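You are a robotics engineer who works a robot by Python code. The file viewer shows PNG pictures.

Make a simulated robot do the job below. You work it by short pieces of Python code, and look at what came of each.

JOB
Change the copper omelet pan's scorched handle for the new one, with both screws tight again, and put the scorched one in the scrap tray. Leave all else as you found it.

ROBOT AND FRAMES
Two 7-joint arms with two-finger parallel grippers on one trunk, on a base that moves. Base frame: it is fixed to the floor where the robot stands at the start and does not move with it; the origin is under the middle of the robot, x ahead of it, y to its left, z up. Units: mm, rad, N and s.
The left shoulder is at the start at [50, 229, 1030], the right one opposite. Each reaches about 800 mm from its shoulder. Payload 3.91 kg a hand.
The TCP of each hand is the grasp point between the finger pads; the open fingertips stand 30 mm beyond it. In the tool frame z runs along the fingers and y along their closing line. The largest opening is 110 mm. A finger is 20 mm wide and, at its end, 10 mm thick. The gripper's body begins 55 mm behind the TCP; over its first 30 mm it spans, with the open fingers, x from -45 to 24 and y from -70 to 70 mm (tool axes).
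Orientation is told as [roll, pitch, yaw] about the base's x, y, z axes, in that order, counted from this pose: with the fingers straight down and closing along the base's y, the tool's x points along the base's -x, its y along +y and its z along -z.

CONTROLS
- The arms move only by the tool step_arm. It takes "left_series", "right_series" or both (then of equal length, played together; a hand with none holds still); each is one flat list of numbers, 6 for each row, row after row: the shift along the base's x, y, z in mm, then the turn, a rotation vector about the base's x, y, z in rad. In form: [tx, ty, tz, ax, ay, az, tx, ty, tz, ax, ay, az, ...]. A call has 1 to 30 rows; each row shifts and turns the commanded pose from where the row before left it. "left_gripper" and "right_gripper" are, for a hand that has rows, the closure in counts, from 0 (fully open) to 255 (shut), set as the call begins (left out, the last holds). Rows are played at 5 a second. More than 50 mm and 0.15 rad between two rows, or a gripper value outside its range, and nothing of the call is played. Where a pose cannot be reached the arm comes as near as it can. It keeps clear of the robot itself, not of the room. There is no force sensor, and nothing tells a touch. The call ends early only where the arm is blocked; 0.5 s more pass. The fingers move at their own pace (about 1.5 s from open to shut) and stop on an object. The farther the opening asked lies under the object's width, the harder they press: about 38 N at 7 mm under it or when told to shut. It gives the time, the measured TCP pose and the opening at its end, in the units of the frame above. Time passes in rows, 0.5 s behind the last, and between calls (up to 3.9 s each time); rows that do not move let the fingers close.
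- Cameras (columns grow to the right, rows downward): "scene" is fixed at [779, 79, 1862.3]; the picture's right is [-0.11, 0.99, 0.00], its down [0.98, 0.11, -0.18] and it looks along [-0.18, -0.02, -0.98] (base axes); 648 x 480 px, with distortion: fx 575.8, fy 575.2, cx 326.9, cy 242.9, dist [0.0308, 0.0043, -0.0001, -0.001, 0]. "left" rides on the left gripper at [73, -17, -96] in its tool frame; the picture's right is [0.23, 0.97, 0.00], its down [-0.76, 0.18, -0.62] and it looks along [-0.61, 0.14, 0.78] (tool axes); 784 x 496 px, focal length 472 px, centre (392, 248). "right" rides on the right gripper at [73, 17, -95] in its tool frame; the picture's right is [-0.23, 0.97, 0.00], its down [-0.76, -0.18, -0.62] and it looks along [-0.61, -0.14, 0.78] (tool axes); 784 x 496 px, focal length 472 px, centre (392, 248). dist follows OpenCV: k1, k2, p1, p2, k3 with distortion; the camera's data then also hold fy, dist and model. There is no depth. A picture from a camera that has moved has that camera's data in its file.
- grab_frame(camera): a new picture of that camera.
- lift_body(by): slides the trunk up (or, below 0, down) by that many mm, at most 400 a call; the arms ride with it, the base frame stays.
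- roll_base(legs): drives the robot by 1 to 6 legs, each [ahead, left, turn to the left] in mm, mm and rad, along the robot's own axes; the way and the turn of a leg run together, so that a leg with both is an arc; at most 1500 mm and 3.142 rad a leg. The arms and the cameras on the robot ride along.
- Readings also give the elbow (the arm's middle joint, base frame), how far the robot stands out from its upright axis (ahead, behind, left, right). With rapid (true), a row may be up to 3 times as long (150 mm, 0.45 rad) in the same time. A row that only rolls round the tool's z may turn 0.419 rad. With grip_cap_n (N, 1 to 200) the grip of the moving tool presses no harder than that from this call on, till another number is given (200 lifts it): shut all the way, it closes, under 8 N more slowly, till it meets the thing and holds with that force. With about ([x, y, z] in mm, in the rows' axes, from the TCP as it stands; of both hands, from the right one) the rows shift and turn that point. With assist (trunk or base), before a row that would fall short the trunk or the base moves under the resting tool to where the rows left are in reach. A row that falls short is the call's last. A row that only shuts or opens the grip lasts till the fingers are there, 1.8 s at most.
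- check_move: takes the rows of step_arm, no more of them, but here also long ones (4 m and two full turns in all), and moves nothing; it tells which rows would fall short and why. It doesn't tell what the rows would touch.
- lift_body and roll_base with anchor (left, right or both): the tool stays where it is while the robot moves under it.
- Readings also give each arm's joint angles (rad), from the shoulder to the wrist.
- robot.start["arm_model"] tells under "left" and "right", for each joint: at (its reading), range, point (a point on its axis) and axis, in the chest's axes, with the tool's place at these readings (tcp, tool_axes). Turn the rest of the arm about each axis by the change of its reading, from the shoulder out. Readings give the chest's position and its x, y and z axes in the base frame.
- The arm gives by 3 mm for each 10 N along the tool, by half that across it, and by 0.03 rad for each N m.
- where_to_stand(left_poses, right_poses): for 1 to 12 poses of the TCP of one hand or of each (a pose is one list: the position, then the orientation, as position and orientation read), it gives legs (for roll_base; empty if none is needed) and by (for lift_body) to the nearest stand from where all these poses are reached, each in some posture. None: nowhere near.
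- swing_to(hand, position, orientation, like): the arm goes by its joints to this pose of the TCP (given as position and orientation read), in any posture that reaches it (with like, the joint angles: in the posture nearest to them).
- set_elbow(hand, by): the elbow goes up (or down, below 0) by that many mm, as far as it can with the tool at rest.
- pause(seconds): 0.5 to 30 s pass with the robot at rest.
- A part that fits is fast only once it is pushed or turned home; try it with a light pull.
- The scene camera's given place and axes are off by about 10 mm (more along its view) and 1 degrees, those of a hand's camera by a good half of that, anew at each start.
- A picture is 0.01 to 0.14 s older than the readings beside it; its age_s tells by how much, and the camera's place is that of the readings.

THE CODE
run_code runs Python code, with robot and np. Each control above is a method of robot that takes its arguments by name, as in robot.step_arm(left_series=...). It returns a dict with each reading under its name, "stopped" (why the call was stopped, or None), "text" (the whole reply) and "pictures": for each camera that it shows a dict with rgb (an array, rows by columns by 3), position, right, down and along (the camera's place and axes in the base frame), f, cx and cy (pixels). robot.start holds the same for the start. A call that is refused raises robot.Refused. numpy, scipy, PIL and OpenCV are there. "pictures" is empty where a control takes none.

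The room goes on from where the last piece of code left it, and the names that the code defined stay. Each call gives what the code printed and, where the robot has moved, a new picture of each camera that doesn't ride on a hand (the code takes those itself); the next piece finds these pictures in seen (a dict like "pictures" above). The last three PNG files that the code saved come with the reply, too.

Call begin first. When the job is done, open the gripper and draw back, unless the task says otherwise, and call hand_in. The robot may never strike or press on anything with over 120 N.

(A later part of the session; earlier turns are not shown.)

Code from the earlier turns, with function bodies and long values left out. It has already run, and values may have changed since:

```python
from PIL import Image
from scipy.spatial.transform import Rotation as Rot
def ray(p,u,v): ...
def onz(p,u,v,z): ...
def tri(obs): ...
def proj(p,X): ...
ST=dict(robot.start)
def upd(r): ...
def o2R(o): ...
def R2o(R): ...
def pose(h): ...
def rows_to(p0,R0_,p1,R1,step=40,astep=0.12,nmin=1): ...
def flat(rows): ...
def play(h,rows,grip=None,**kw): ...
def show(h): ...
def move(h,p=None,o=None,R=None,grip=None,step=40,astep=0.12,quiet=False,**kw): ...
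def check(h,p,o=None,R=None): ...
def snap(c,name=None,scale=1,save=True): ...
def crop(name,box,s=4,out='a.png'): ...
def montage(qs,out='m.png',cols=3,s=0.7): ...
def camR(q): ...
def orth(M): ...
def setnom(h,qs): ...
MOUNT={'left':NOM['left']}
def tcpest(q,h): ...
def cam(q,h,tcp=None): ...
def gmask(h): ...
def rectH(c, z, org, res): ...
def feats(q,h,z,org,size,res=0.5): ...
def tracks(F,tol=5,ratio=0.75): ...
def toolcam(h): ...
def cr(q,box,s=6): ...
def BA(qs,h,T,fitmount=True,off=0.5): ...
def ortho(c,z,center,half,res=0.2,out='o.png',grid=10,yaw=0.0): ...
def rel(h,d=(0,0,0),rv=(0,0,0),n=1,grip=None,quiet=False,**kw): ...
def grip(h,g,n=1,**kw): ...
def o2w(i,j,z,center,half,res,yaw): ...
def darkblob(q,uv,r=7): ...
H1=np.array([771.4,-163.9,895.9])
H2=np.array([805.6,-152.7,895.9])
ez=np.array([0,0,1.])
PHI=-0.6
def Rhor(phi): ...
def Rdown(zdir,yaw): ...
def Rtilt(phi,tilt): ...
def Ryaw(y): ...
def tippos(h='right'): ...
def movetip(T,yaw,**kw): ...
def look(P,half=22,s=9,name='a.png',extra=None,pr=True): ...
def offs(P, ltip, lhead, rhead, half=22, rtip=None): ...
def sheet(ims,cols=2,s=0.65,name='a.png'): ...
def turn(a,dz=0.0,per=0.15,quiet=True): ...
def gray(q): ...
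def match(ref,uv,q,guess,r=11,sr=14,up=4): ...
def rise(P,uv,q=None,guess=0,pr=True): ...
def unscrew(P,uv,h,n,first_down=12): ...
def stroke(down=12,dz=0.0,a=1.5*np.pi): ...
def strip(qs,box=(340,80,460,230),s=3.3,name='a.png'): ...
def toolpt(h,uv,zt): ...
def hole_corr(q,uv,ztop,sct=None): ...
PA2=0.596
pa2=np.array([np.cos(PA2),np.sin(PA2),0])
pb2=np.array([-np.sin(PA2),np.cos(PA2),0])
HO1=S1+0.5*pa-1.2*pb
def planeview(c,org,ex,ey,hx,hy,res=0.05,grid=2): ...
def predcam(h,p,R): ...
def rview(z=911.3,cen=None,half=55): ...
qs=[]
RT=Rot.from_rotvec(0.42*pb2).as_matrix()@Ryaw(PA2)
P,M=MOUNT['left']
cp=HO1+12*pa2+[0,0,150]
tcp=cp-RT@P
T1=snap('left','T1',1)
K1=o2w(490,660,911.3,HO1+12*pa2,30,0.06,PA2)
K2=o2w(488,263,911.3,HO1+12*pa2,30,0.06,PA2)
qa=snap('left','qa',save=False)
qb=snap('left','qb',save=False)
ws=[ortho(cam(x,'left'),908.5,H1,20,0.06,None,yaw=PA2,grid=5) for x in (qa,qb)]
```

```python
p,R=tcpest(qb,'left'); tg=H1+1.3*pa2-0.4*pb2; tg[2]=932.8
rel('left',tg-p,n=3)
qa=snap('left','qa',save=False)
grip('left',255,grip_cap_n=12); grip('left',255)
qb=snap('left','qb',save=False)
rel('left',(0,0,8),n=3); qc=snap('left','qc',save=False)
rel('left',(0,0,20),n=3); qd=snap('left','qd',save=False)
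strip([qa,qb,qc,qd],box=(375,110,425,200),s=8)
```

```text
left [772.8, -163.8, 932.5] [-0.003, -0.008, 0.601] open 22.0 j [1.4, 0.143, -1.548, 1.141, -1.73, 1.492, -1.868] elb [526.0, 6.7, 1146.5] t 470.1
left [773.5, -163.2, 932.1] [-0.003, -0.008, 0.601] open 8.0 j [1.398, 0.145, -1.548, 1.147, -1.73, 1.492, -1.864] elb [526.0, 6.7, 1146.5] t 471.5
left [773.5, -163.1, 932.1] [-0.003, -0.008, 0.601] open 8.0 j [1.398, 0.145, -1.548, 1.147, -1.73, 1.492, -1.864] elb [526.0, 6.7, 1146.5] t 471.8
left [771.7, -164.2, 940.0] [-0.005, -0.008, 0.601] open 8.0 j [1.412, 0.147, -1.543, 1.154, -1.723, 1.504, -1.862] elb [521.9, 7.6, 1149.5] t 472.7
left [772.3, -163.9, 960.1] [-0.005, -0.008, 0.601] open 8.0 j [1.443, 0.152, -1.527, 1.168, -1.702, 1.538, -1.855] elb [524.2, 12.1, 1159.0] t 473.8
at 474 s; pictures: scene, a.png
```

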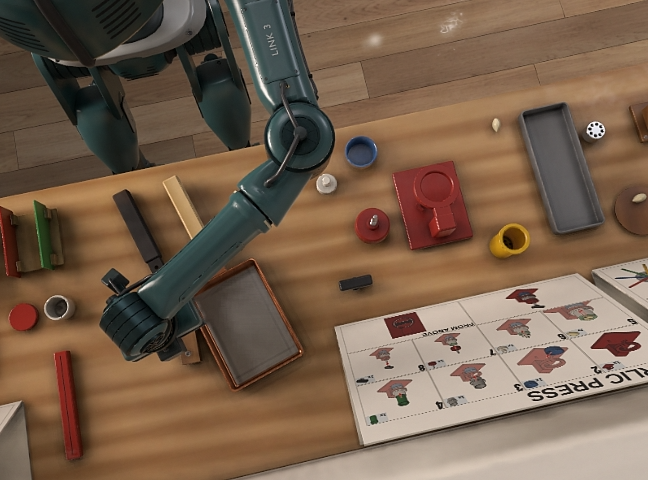

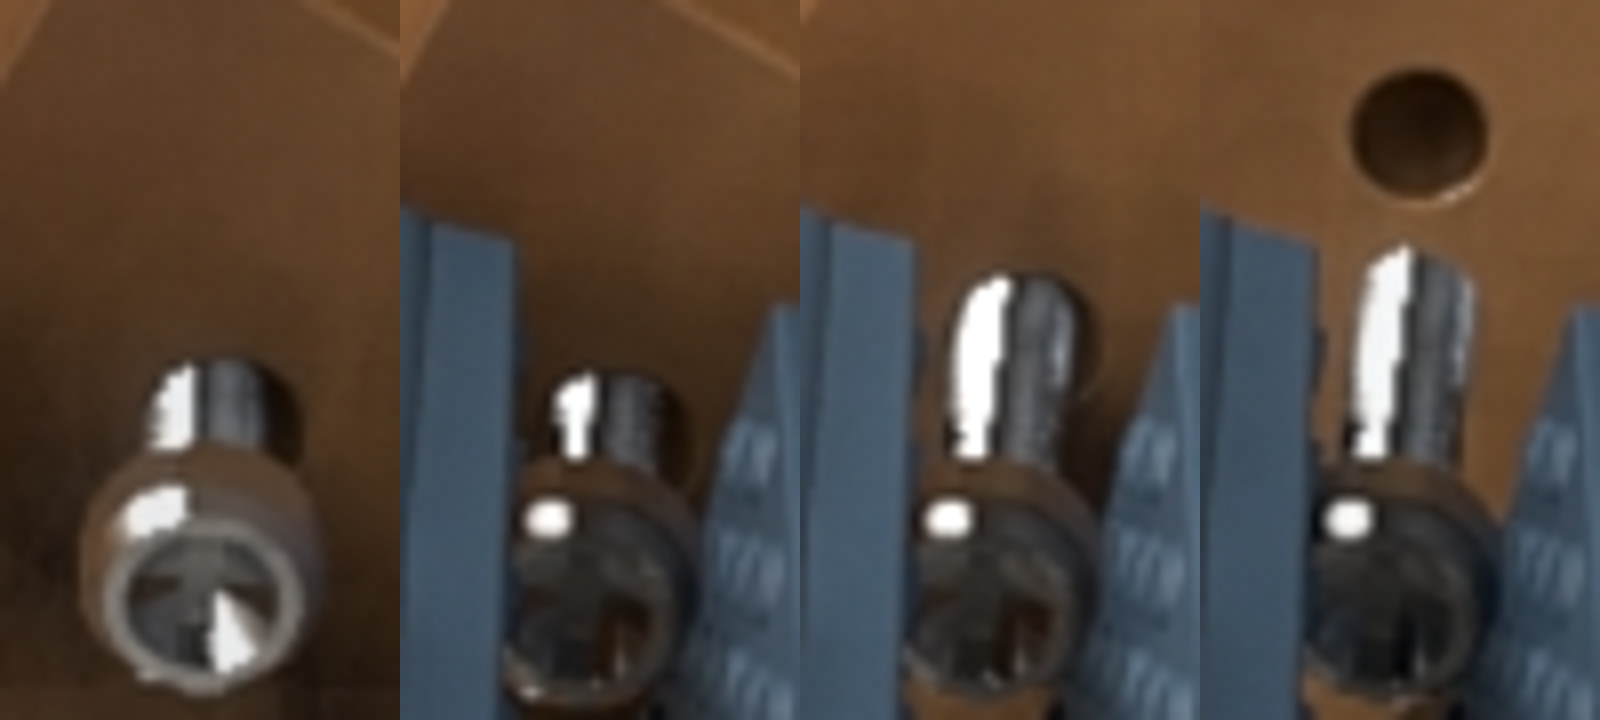

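```python
def sct_from(u,vedge): return toolpt('left',(u,vedge+6.4),48.5)-toolpt('left',(397.6,146),48.5)+np.array([-0.5,0,48.5])
sct=sct_from(402.3,140.9); print(sct)
def Rplumb(axis_tool,yaw):
    R=Ryaw(yaw); a=R@axis_tool/np.linalg.norm(axis_tool); return Rot.align_vectors([[0,0,-1]],[a])[0].as_matrix()@R
RS=Rplumb(np.array([0.3,1.4,23]),PA2)
rel('left',(0,0,35),quiet=True)
move('left',K2+[0,0,35]-RS@sct,R=RS,step=30)
move('left',K2+[0,0,14]-RS@sct,R=RS,step=10)
q=snap('left','qa',save=False)
strip([q],box=(370,100,430,200),s=10)
```

```text
[-0.58   1.644 48.5  ]
left [658.9, -128.3, 995.0] [-0.063, -0.017, 0.593] open 8.0 j [1.454, 0.543, -1.475, 1.82, -1.674, 1.566, -1.609] elb [457.4, 109.3, 1169.4] t 475.8
left [658.9, -130.2, 972.7] [-0.059, -0.011, 0.592] open 8.0 j [1.419, 0.538, -1.499, 1.808, -1.709, 1.534, -1.614] elb [460.4, 105.6, 1156.2] t 476.8
at 477 s; pictures: scene, a.png
```

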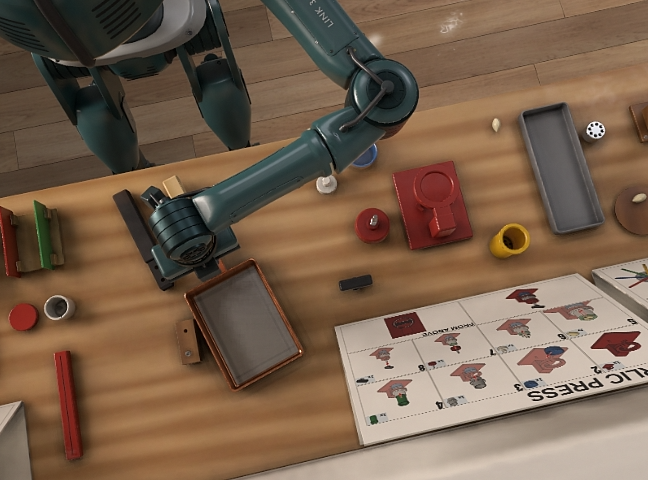

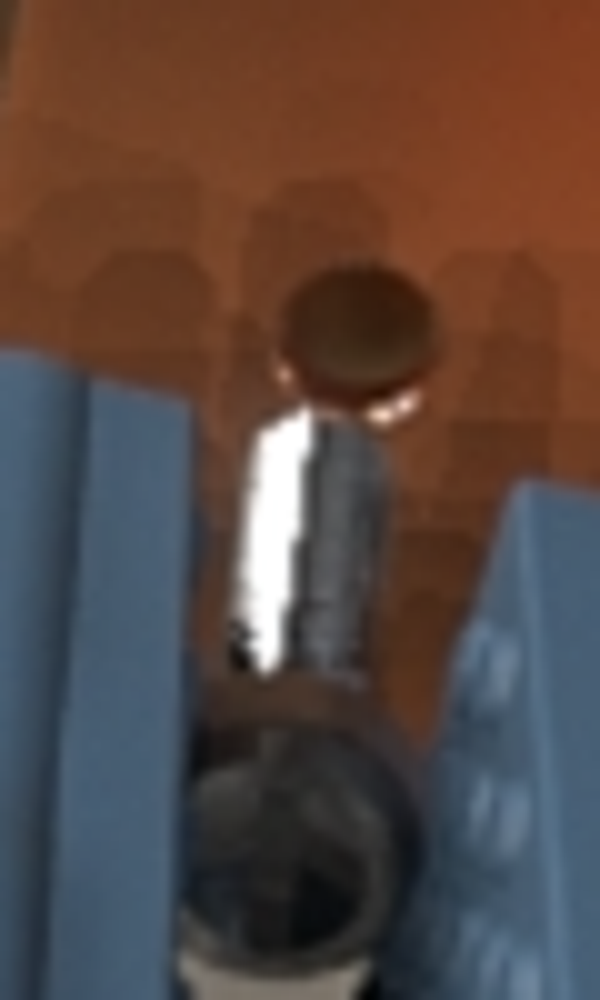

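```python
d=hole_corr(q,(405.7,134.4),911.3,sct)
rel('left',(d[0],d[1],d[2]+6),n=2); qa=snap('left','qa',save=False)
rel('left',(0,0,-4),n=2); qb=snap('left','qb',save=False)
strip([qa,qb],box=(375,110,425,200),s=8)
```

```text
hole-tip [  0.223   0.888 -12.681]
left [660.6, -129.2, 966.3] [-0.059, -0.012, 0.592] open 8.0 j [1.408, 0.538, -1.506, 1.803, -1.721, 1.525, -1.62] elb [456.5, 105.5, 1155.1] t 477.5
left [660.9, -128.4, 962.8] [-0.059, -0.012, 0.592] open 8.0 j [1.401, 0.538, -1.51, 1.799, -1.726, 1.518, -1.621] elb [455.3, 103.1, 1153.1] t 478.3
at 478 s; pictures: scene, a.png
```

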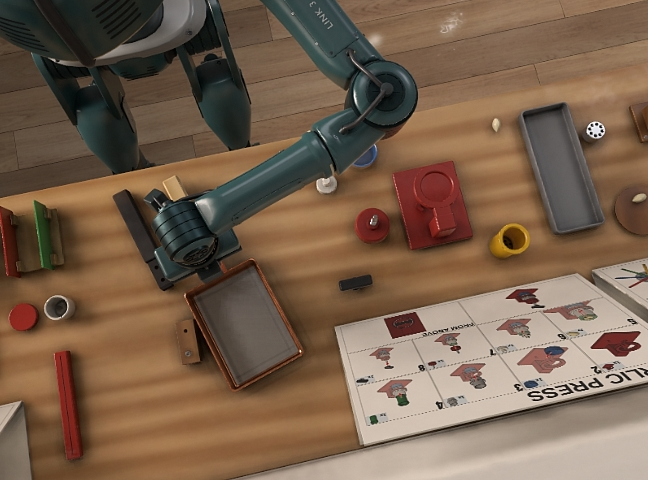

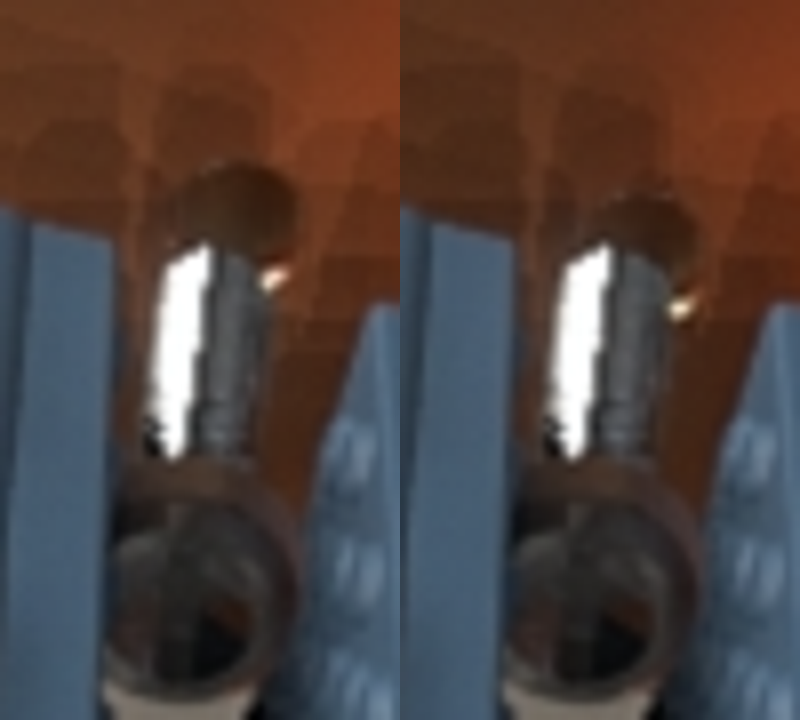

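```python
qs=[]
rel('left',0.65*pb2-0.5*pa2-1.0*ez,n=2); qs.append(snap('left','qa',save=False))
for dz in (2,2,3):
    rel('left',(0,0,-dz),n=2); qs.append(snap('left','qa',save=False))
strip(qs,box=(375,110,425,200),s=8)
```

```text
left [659.5, -129.6, 961.0] [-0.059, -0.012, 0.592] open 8.0 j [1.4, 0.539, -1.511, 1.803, -1.73, 1.517, -1.62] elb [455.3, 103.1, 1153.1] t 478.8
left [660.2, -129.3, 960.1] [-0.059, -0.012, 0.592] open 8.0 j [1.396, 0.539, -1.513, 1.801, -1.733, 1.513, -1.62] elb [456.4, 108.7, 1152.2] t 479.6
left [658.6, -130.1, 956.6] [-0.059, -0.012, 0.592] open 8.0 j [1.393, 0.538, -1.517, 1.801, -1.737, 1.51, -1.62] elb [455.6, 107.7, 1150.7] t 480.4
left [658.7, -128.5, 954.7] [-0.059, -0.012, 0.592] open 8.0 j [1.388, 0.538, -1.52, 1.799, -1.742, 1.504, -1.621] elb [456.0, 109.2, 1150.4] t 481.2
at 481 s; pictures: scene, a.png
```

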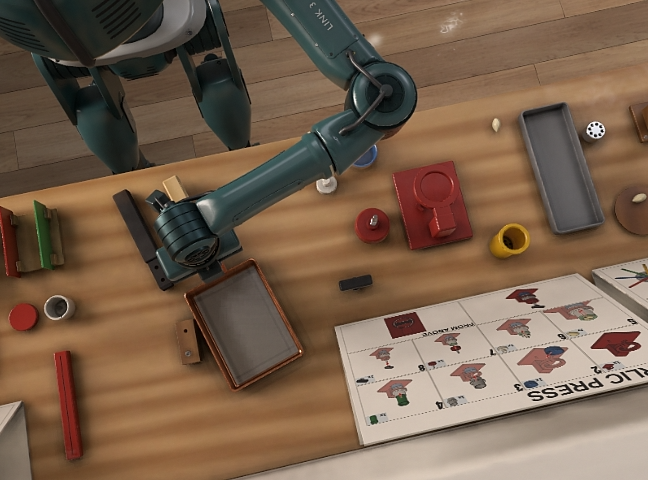

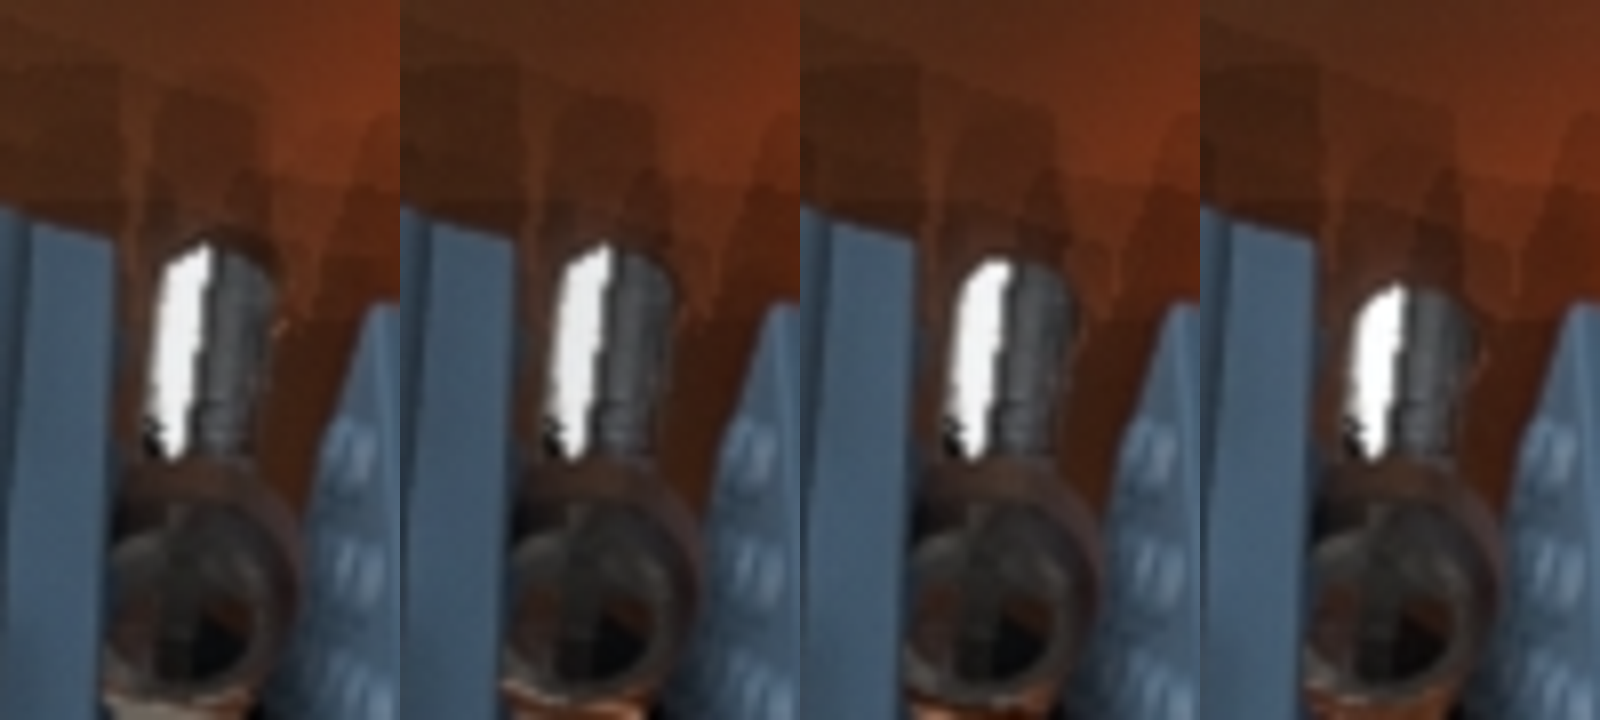

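```python
qs=[]
for dz in (4,4):
    rel('left',(0,0,-dz),n=2); qs.append(snap('left','qa',save=False))
grip('left',205,n=2); qs.append(snap('left','qa',save=False))
rel('left',(0,0,12),n=2); qs.append(snap('left','qa',save=False))
strip(qs,box=(375,110,425,200),s=8)
rel('left',(0,0,35),n=2,quiet=True)
move('left',H2+[0,0,95],[0,0,PA2],step=30)
qa=snap('left','qa',save=False)
move('left',H2+[0,0,48],[0,0,PA2],step=15)
qb=snap('left','qb',save=False); print(tcpest(qb,'left')[0])
ws=[ortho(cam(x,'left'),908.5,H2,20,0.06,None,yaw=PA2,grid=5) for x in (qa,qb)]
Image.fromarray(np.hstack(ws)).save('o.png')
```

```text
left [660.1, -130.0, 950.6] [-0.059, -0.012, 0.592] open 8.0 j [1.382, 0.538, -1.524, 1.796, -1.749, 1.499, -1.623] elb [455.1, 106.3, 1147.4] t 481.9
left [659.7, -129.1, 946.5] [-0.059, -0.012, 0.592] open 8.0 j [1.375, 0.538, -1.527, 1.794, -1.756, 1.492, -1.623] elb [452.9, 108.3, 1146.5] t 482.6
left [659.7, -129.0, 946.3] [-0.055, -0.007, 0.598] open 21.3 j [1.375, 0.536, -1.527, 1.789, -1.752, 1.494, -1.621] elb [455.9, 107.1, 1145.8] t 483.3
left [659.5, -129.7, 959.2] [-0.057, -0.007, 0.598] open 21.3 j [1.395, 0.538, -1.513, 1.796, -1.731, 1.515, -1.618] elb [454.7, 105.9, 1149.0] t 484.1
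left [805.4, -153.8, 990.8] [-0.006, 0.01, 0.6] open 21.3 j [1.499, 0.059, -1.492, 0.927, -1.663, 1.587, -2.007] elb [538.7, -14.9, 1178.1] t 486.4
left [804.4, -152.3, 944.4] [0.005, -0.008, 0.59] open 21.3 j [1.431, 0.051, -1.536, 0.909, -1.707, 1.508, -2.021] elb [538.2, -20.6, 1156.1] t 487.7
[ 805.365 -152.894  944.415]
at 488 s; pictures: scene, a.png, o.png
```

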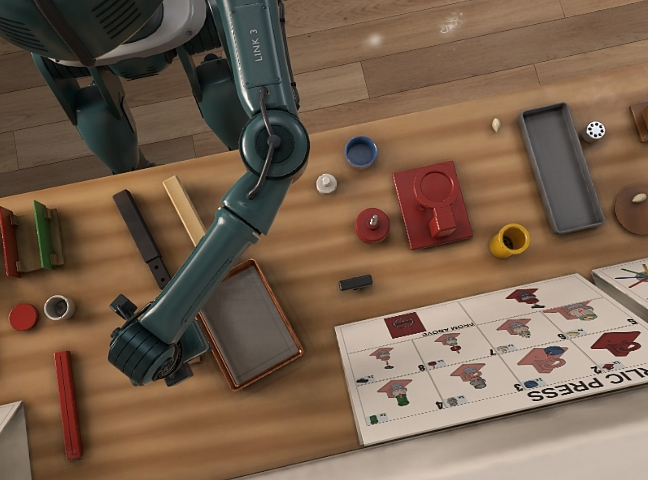

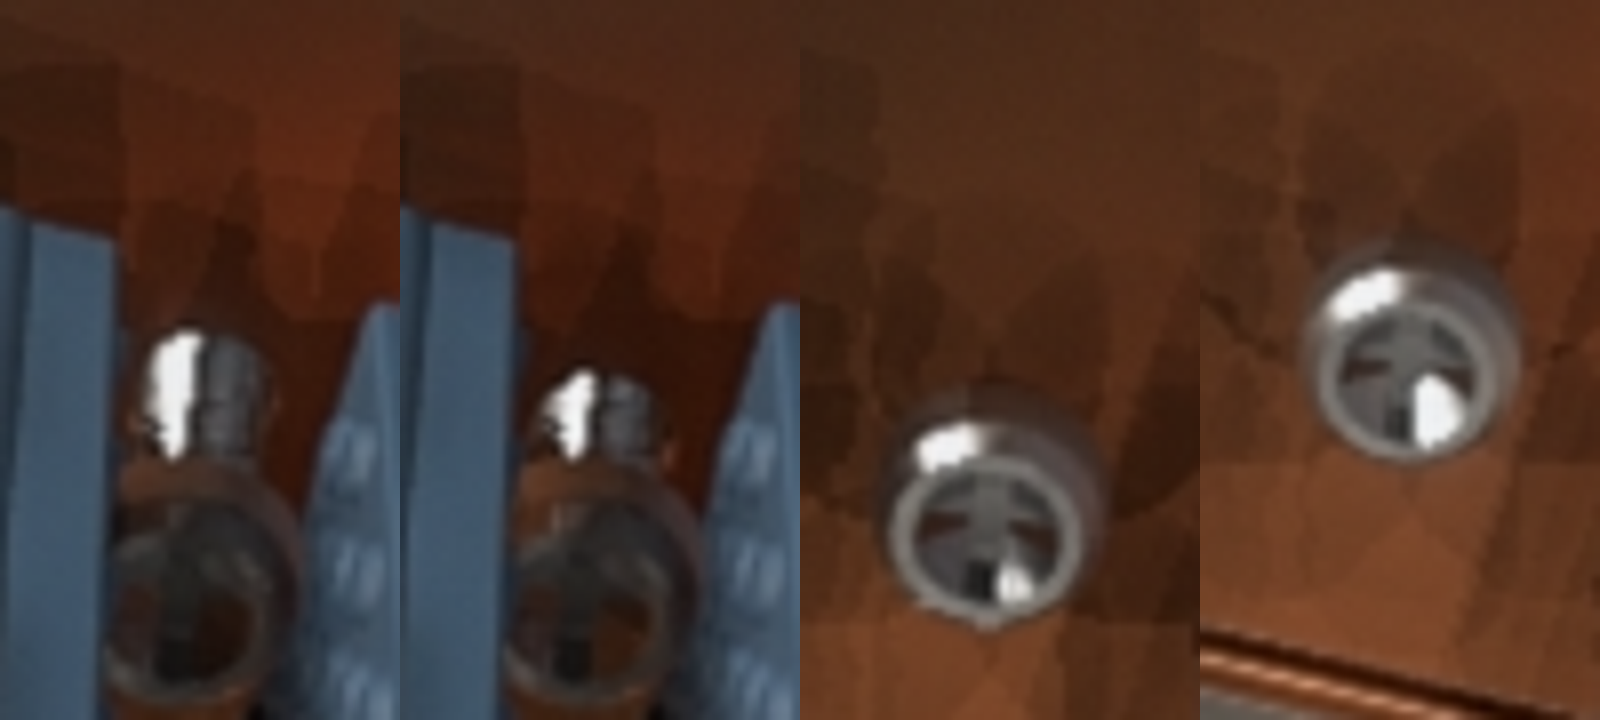

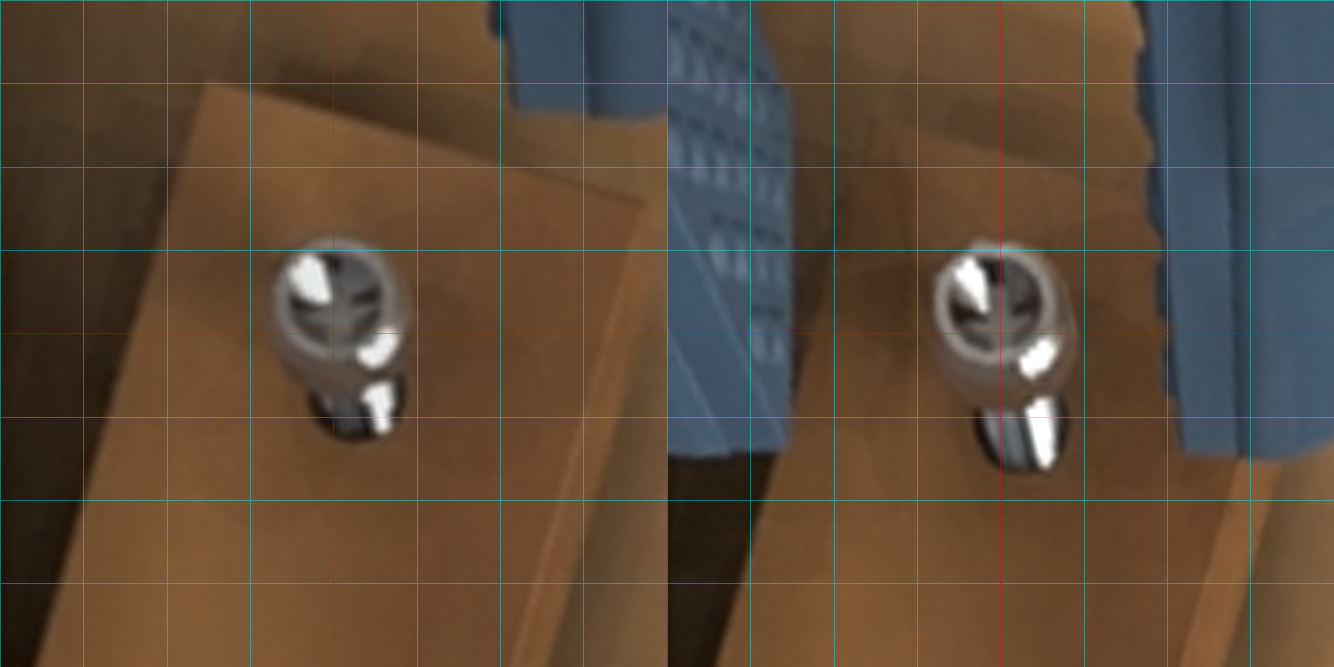

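```python
p,R=tcpest(qb,'left'); tg=H2+1.3*pa2+0.25*pb2; tg[2]=932.8
rel('left',tg-p,n=3)
qa=snap('left','qa',save=False)
grip('left',255,grip_cap_n=12); grip('left',255)
qb=snap('left','qb',save=False)
rel('left',(0,0,8),n=3); qc=snap('left','qc',save=False)
rel('left',(0,0,20),n=3); qd=snap('left','qd',save=False)
strip([qa,qb,qc,qd],box=(375,110,425,200),s=8)
```

```text
left [805.8, -151.0, 931.2] [0.008, -0.005, 0.591] open 21.3 j [1.412, 0.044, -1.545, 0.887, -1.716, 1.489, -2.033] elb [540.3, -22.5, 1150.5] t 488.6
left [807.1, -151.0, 933.6] [0.008, -0.008, 0.592] open 8.1 j [1.414, 0.044, -1.545, 0.887, -1.714, 1.491, -2.033] elb [538.1, -23.0, 1152.2] t 489.8
left [807.1, -151.0, 933.7] [0.008, -0.008, 0.59] open 8.1 j [1.414, 0.044, -1.545, 0.887, -1.714, 1.491, -2.033] elb [538.1, -23.0, 1152.2] t 490.1
left [806.6, -152.0, 940.2] [0.006, -0.007, 0.592] open 8.1 j [1.426, 0.044, -1.539, 0.892, -1.709, 1.501, -2.03] elb [539.0, -20.3, 1154.7] t 491.1
left [807.5, -152.1, 960.0] [0.006, -0.007, 0.592] open 8.1 j [1.457, 0.051, -1.527, 0.911, -1.693, 1.534, -2.021] elb [536.5, -20.2, 1164.3] t 492.2
at 492 s; pictures: scene, a.png
```

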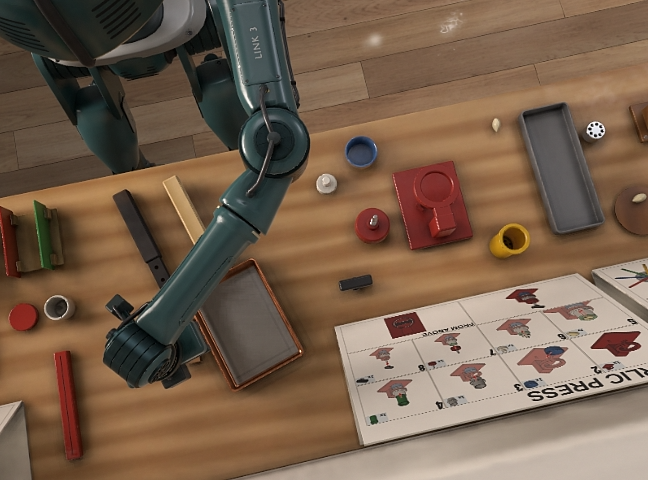

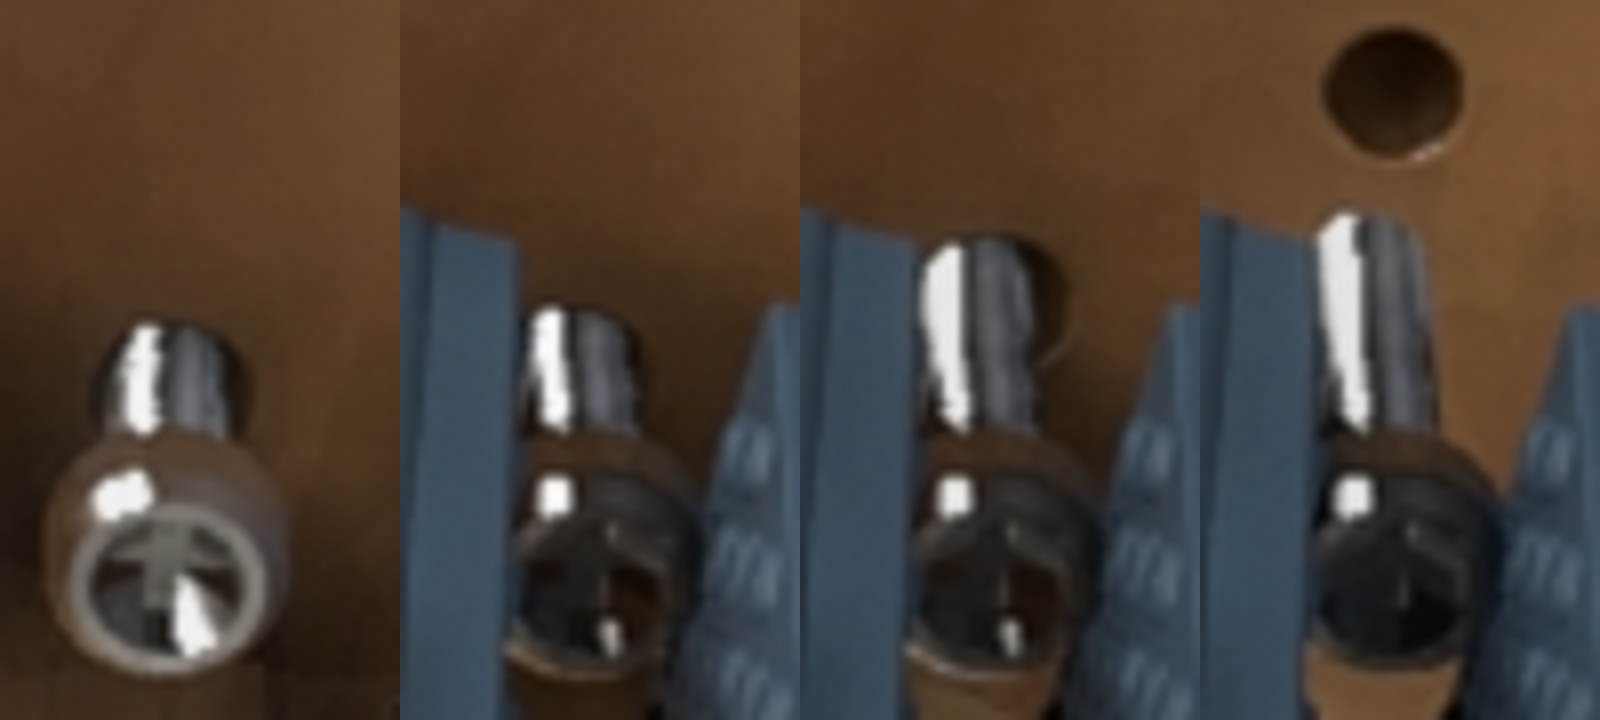

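```python
sct=sct_from(396.2,136.4); print(sct)
RS=Rplumb(np.array([1.0,-0.75,23]),PA2)
rel('left',(0,0,35),quiet=True)
move('left',K1+[0,0,35]-RS@sct,R=RS,step=30)
move('left',K1+[0,0,15]-RS@sct,R=RS,step=10)
q=snap('left','qa',save=False)
strip([q],box=(370,100,430,200),s=10)
```

```text
[ 0.514 -0.732 48.5  ]
left [638.3, -144.1, 995.5] [0.028, -0.044, 0.595] open 8.1 j [1.484, 0.494, -1.517, 1.88, -1.681, 1.637, -1.496] elb [468.9, 99.9, 1177.2] t 494.6
left [642.8, -144.6, 974.1] [0.036, -0.048, 0.598] open 8.1 j [1.452, 0.48, -1.546, 1.859, -1.724, 1.611, -1.499] elb [468.8, 93.7, 1164.6] t 495.6
at 496 s; pictures: scene, a.png
```

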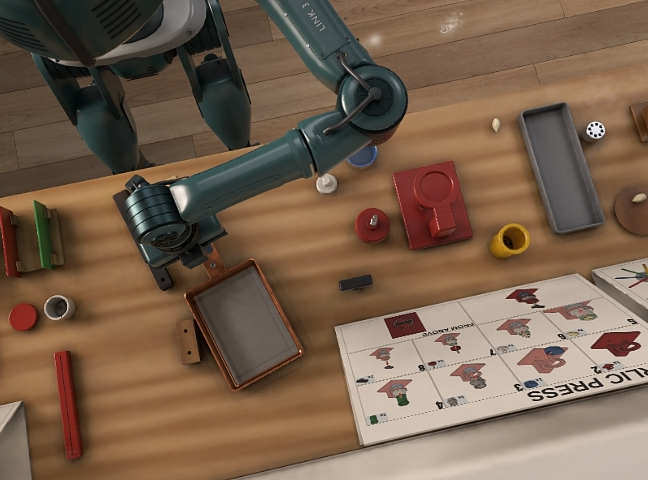

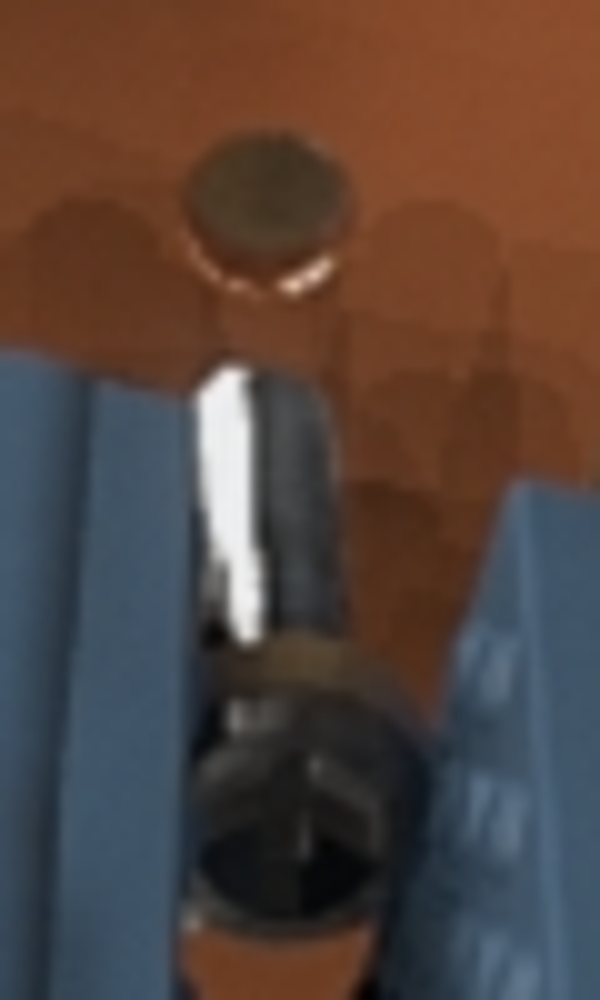

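```python
d=hole_corr(q,(396.7,120.9),911.3,sct)
rel('left',(d[0],d[1],d[2]+6),n=2); qa=snap('left','qa',save=False)
rel('left',(0,0,-4),n=2); qb=snap('left','qb',save=False)
strip([qa,qb],box=(375,110,425,200),s=8)
```

```text
hole-tip [ -0.953  -0.56  -14.45 ]
left [640.3, -145.1, 965.0] [0.035, -0.045, 0.598] open 8.1 j [1.436, 0.48, -1.557, 1.859, -1.742, 1.597, -1.497] elb [471.6, 94.8, 1161.2] t 496.5
left [640.0, -144.4, 961.1] [0.034, -0.047, 0.596] open 8.1 j [1.431, 0.48, -1.562, 1.857, -1.749, 1.592, -1.497] elb [468.3, 97.2, 1160.1] t 497.2
at 497 s; pictures: scene, a.png
```

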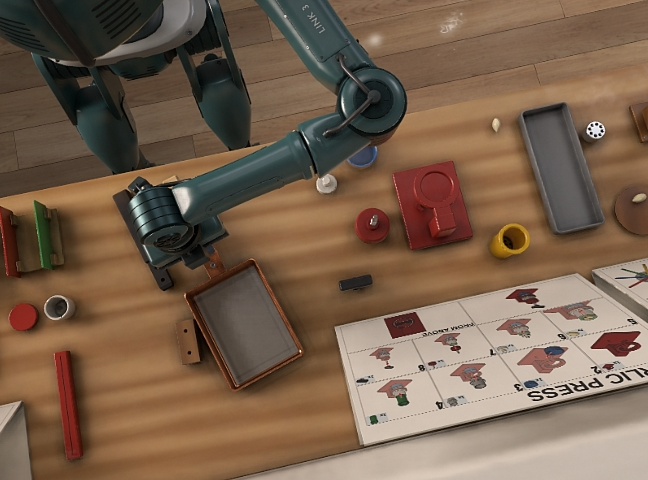

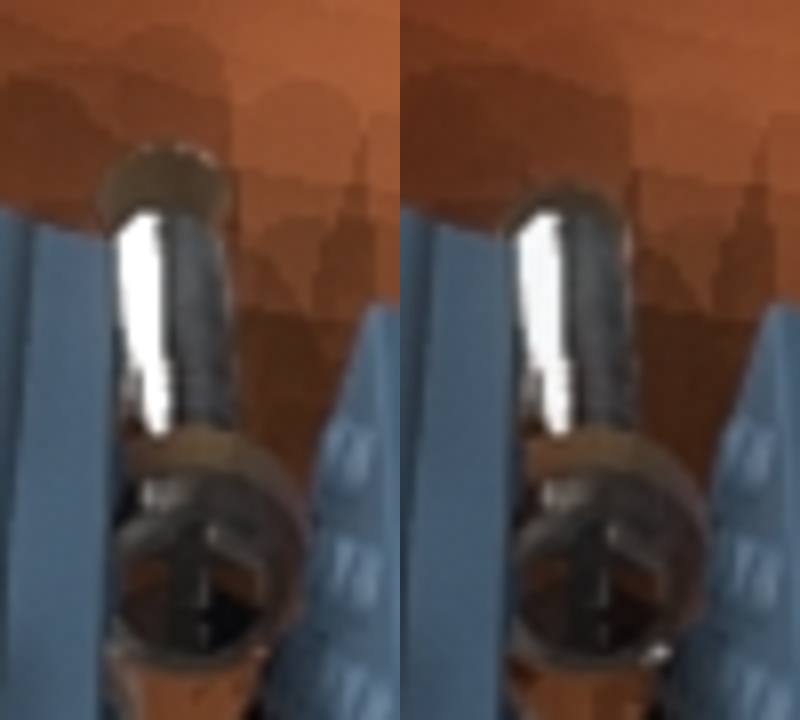

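```python
qs=[]
for dz in (3,3,4,4):
    rel('left',(0,0,-dz),n=2); qs.append(snap('left','qa',save=False))
strip(qs,box=(375,110,425,200),s=8)
```

```text
left [640.9, -144.1, 959.3] [0.034, -0.047, 0.596] open 8.1 j [1.426, 0.48, -1.566, 1.855, -1.756, 1.587, -1.499] elb [469.7, 95.5, 1158.9] t 497.9
left [640.9, -144.8, 956.0] [0.034, -0.047, 0.596] open 8.1 j [1.421, 0.48, -1.569, 1.852, -1.761, 1.581, -1.499] elb [469.6, 95.5, 1155.8] t 498.6
left [641.0, -145.0, 951.0] [0.035, -0.045, 0.597] open 8.1 j [1.414, 0.478, -1.574, 1.85, -1.768, 1.574, -1.501] elb [470.3, 92.4, 1154.1] t 499.3
left [640.5, -144.9, 947.8] [0.035, -0.045, 0.597] open 8.1 j [1.408, 0.478, -1.58, 1.847, -1.777, 1.569, -1.501] elb [466.5, 91.2, 1152.3] t 500.1
at 500 s; pictures: scene, a.png
```

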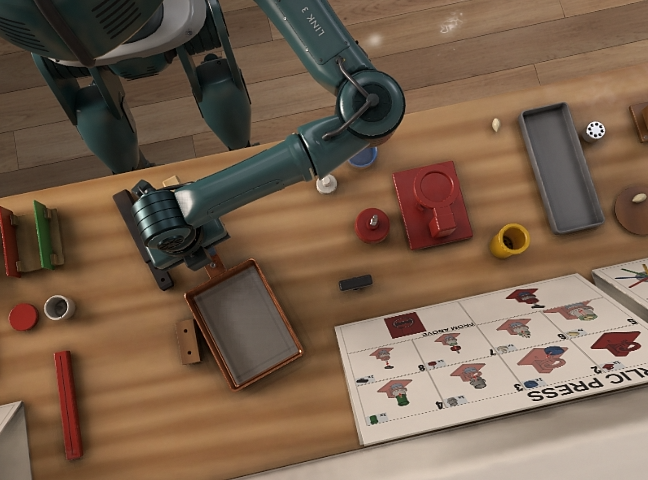

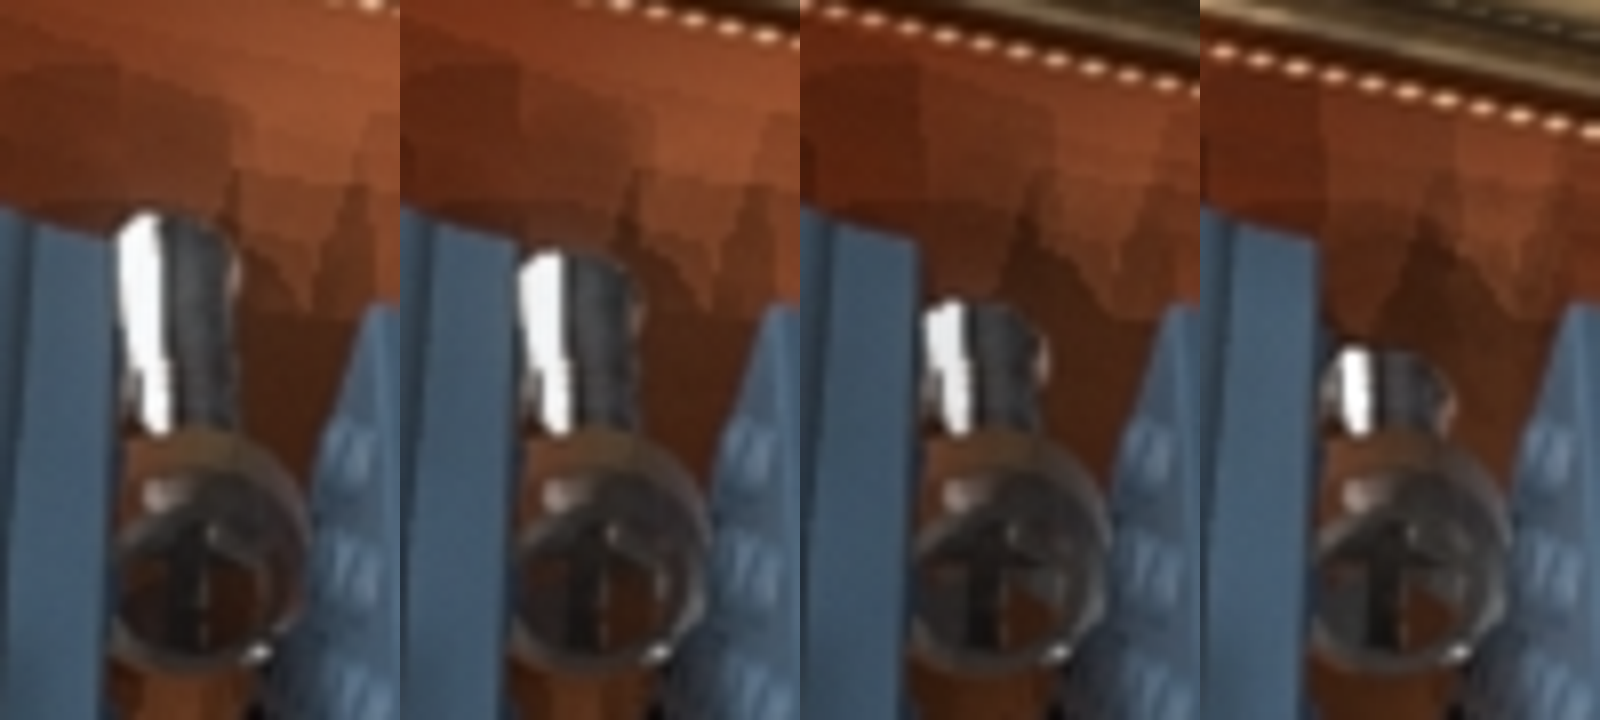

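```python
grip('left',205,n=2)
rel('left',(0,0,20),n=2,quiet=True); qa=snap('left','qa',save=False)
rel('left',(0,0,90),n=3,quiet=True)
move('left',[600,-110,1080],[0,0,PHI+np.pi],grip=0)
r=upd(robot.roll_base(legs=[[-77,40,0]])); print(r['stopped'],ST['robot x, y, heading'])
move('left',[574,-86,1040],R=Rtilt(-0.6,0.8))
move('left',[580,-90,990],R=Rtilt(-0.6,0.55),step=25)
move('left',[592,-99,950],R=Rtilt(-0.6,0.52),step=20)
q=snap('left','L40',1.2); c=cam(q,'left')
ortho(c,919,(K1+K2)/2,20,0.05,'o.png',yaw=PA2,grid=5);
```

```text
left [640.5, -144.9, 947.7] [0.036, -0.047, 0.599] open 21.9 j [1.408, 0.478, -1.58, 1.847, -1.777, 1.569, -1.501] elb [466.5, 91.2, 1152.3] t 500.9
left [598.3, -109.9, 1080.2] [0.001, 0.001, 2.545] open 109.9 j [1.646, 0.668, -1.41, 2.007, -1.426, 1.731, 0.429] elb [425.6, 132.1, 1220.4] t 506.7
None [184.1, -335.2, 0.333]
left [576.4, -86.7, 1039.4] [0.003, 0.771, 2.542] open 109.9 j [1.281, 0.991, -1.311, 2.157, -1.871, 0.92, 0.26] elb [245.0, 192.2, 1147.7] t 510.5
left [579.6, -88.7, 989.3] [-0.007, 1.02, 2.541] open 109.9 j [1.018, 1.054, -1.321, 2.155, -2.19, 0.518, 0.309] elb [215.2, 190.6, 1112.1] t 511.4
left [592.0, -99.0, 950.3] [-0.002, 1.05, 2.54] open 109.9 j [0.937, 0.981, -1.354, 2.063, -2.325, 0.426, 0.342] elb [222.6, 180.3, 1085.8] t 512.5
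at 512 s; pictures: scene, L40.png, o.png
```

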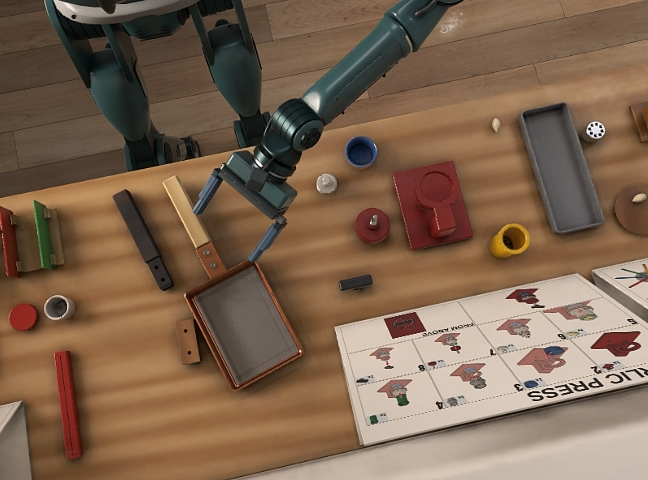

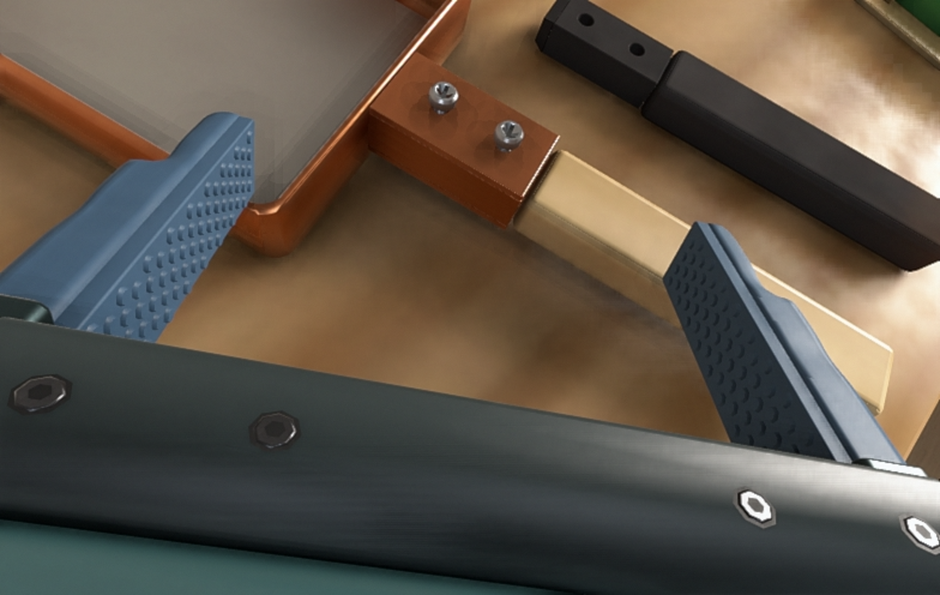

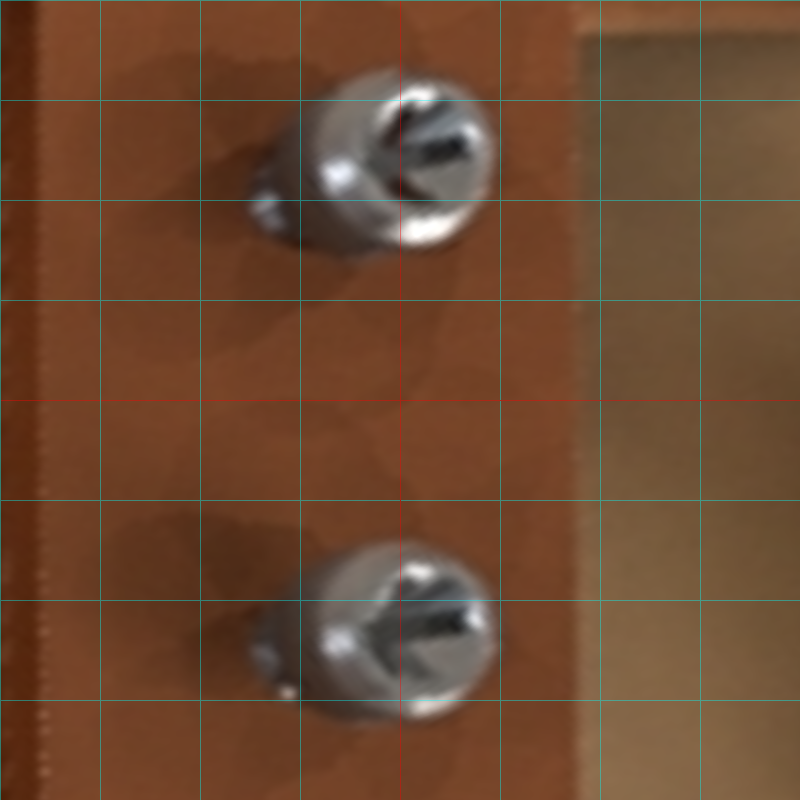

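```python
S1=K1.copy();S1[2]=915.1;S2=K2.copy();S2[2]=915.1
YS=PA2+0.07
movetip([660,-220,1000],YS)
movetip(S2+[0,0,45],YS,step=25)
movetip(S2+[0,0,11],YS,step=12)
look(S2+3*ez);
```

```text
right [660.1, -220.6, 1170.0] [-0.006, 0.0, 0.667] open 32.4 j [1.93, 0.286, -1.571, 1.354, -1.258, 1.745, -2.386] elb [596.6, -505.4, 1302.5] t 514.9
right [661.4, -130.6, 1126.6] [0.0, 0.001, 0.663] open 32.4 j [1.843, -0.003, -1.602, 1.021, -1.319, 1.684, -2.438] elb [584.0, -417.5, 1279.2] t 516.3
right [662.6, -130.5, 1094.8] [0.0, 0.001, 0.663] open 32.4 j [1.792, 0.007, -1.641, 1.065, -1.344, 1.62, -2.419] elb [587.7, -419.2, 1266.6] t 517.5
tip est [ 661.799 -130.045  927.001] tilt [-0.001 -0.001] yaw 0.662956149148159 j7 -2.419 open 32.4
at 517 s; pictures: scene, a.png
```

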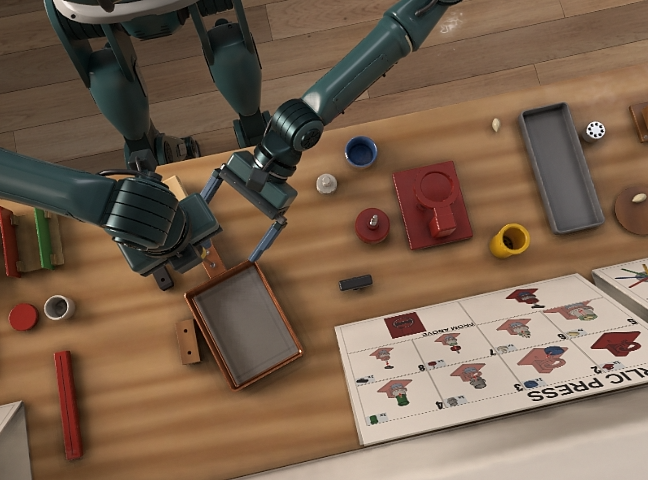

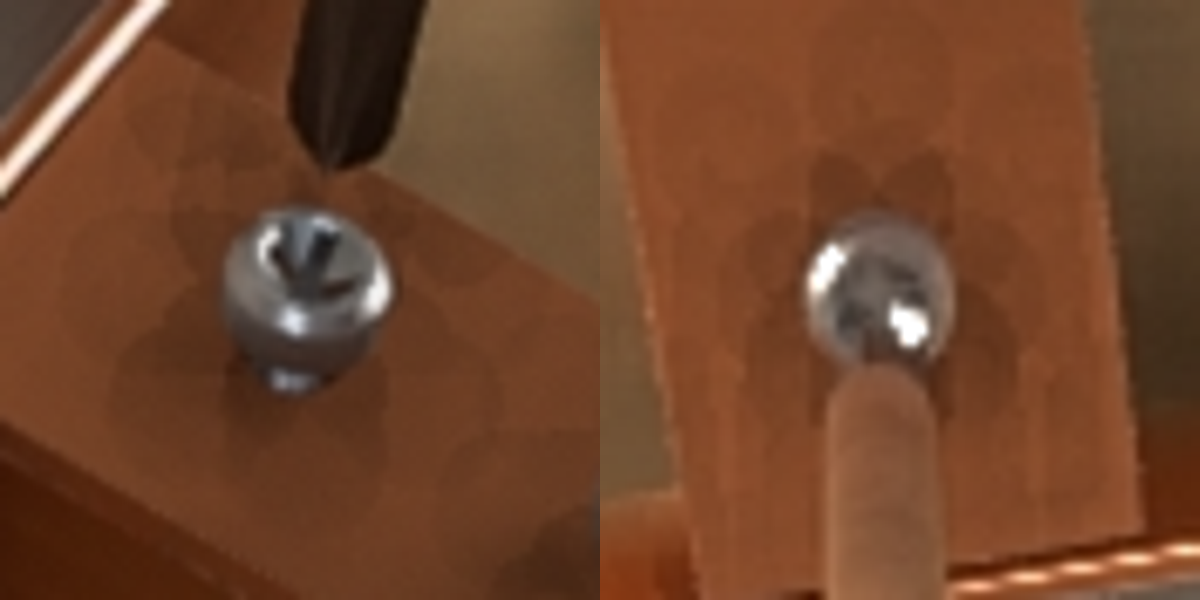

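```python
x=offs(S2+3*ez,(330,171),(311,262),(879,301))
rel('right',(-x[0],-x[1],-x[2]+1),n=2,quiet=True); ims=[look(S2+3*ez,name=None)]
rel('right',(0,0,-6.5),n=4,quiet=True); ims.append(look(S2+3*ez,name=None))
turn(-0.6,per=0.1); ims.append(look(S2+3*ez,name=None))
turn(-1.5*np.pi+0.6,dz=-0.6,per=0.2); ims.append(look(S2+3*ez,name=None))
rel('right',(0,0,12),n=3,quiet=True); ims.append(look(S2+3*ez,name=None))
sheet(ims,cols=2,s=0.55)
```

```text
tip-head [0.3   0.308 7.397] res px [-0.87  -0.559 -0.354 -1.388] px [373.4   61.08] [370.613  74.427] [396.51   38.782] [395.69  33.11]
tip est [ 661.751 -129.591  921.202] tilt [-0.001 -0.001] yaw 0.6632637466014706 j7 -2.416 open 32.4
tip est [ 660.69  -129.267  917.521] tilt [0.001 0.003] yaw 0.6632698432169748 j7 -2.41 open 32.4
tip est [ 661.363 -129.7    917.141] tilt [0.004 0.002] yaw 0.06500540130850735 j7 -1.81 open 32.4
tip est [ 660.34  -129.183  917.005] tilt [-0.     0.002] yaw 2.2423207214162972 j7 2.194 open 32.4
tip est [ 660.263 -130.648  926.496] tilt [0. 0.] yaw 2.2421298760637844 j7 2.189 open 32.4
at 527 s; pictures: scene, a.png
```

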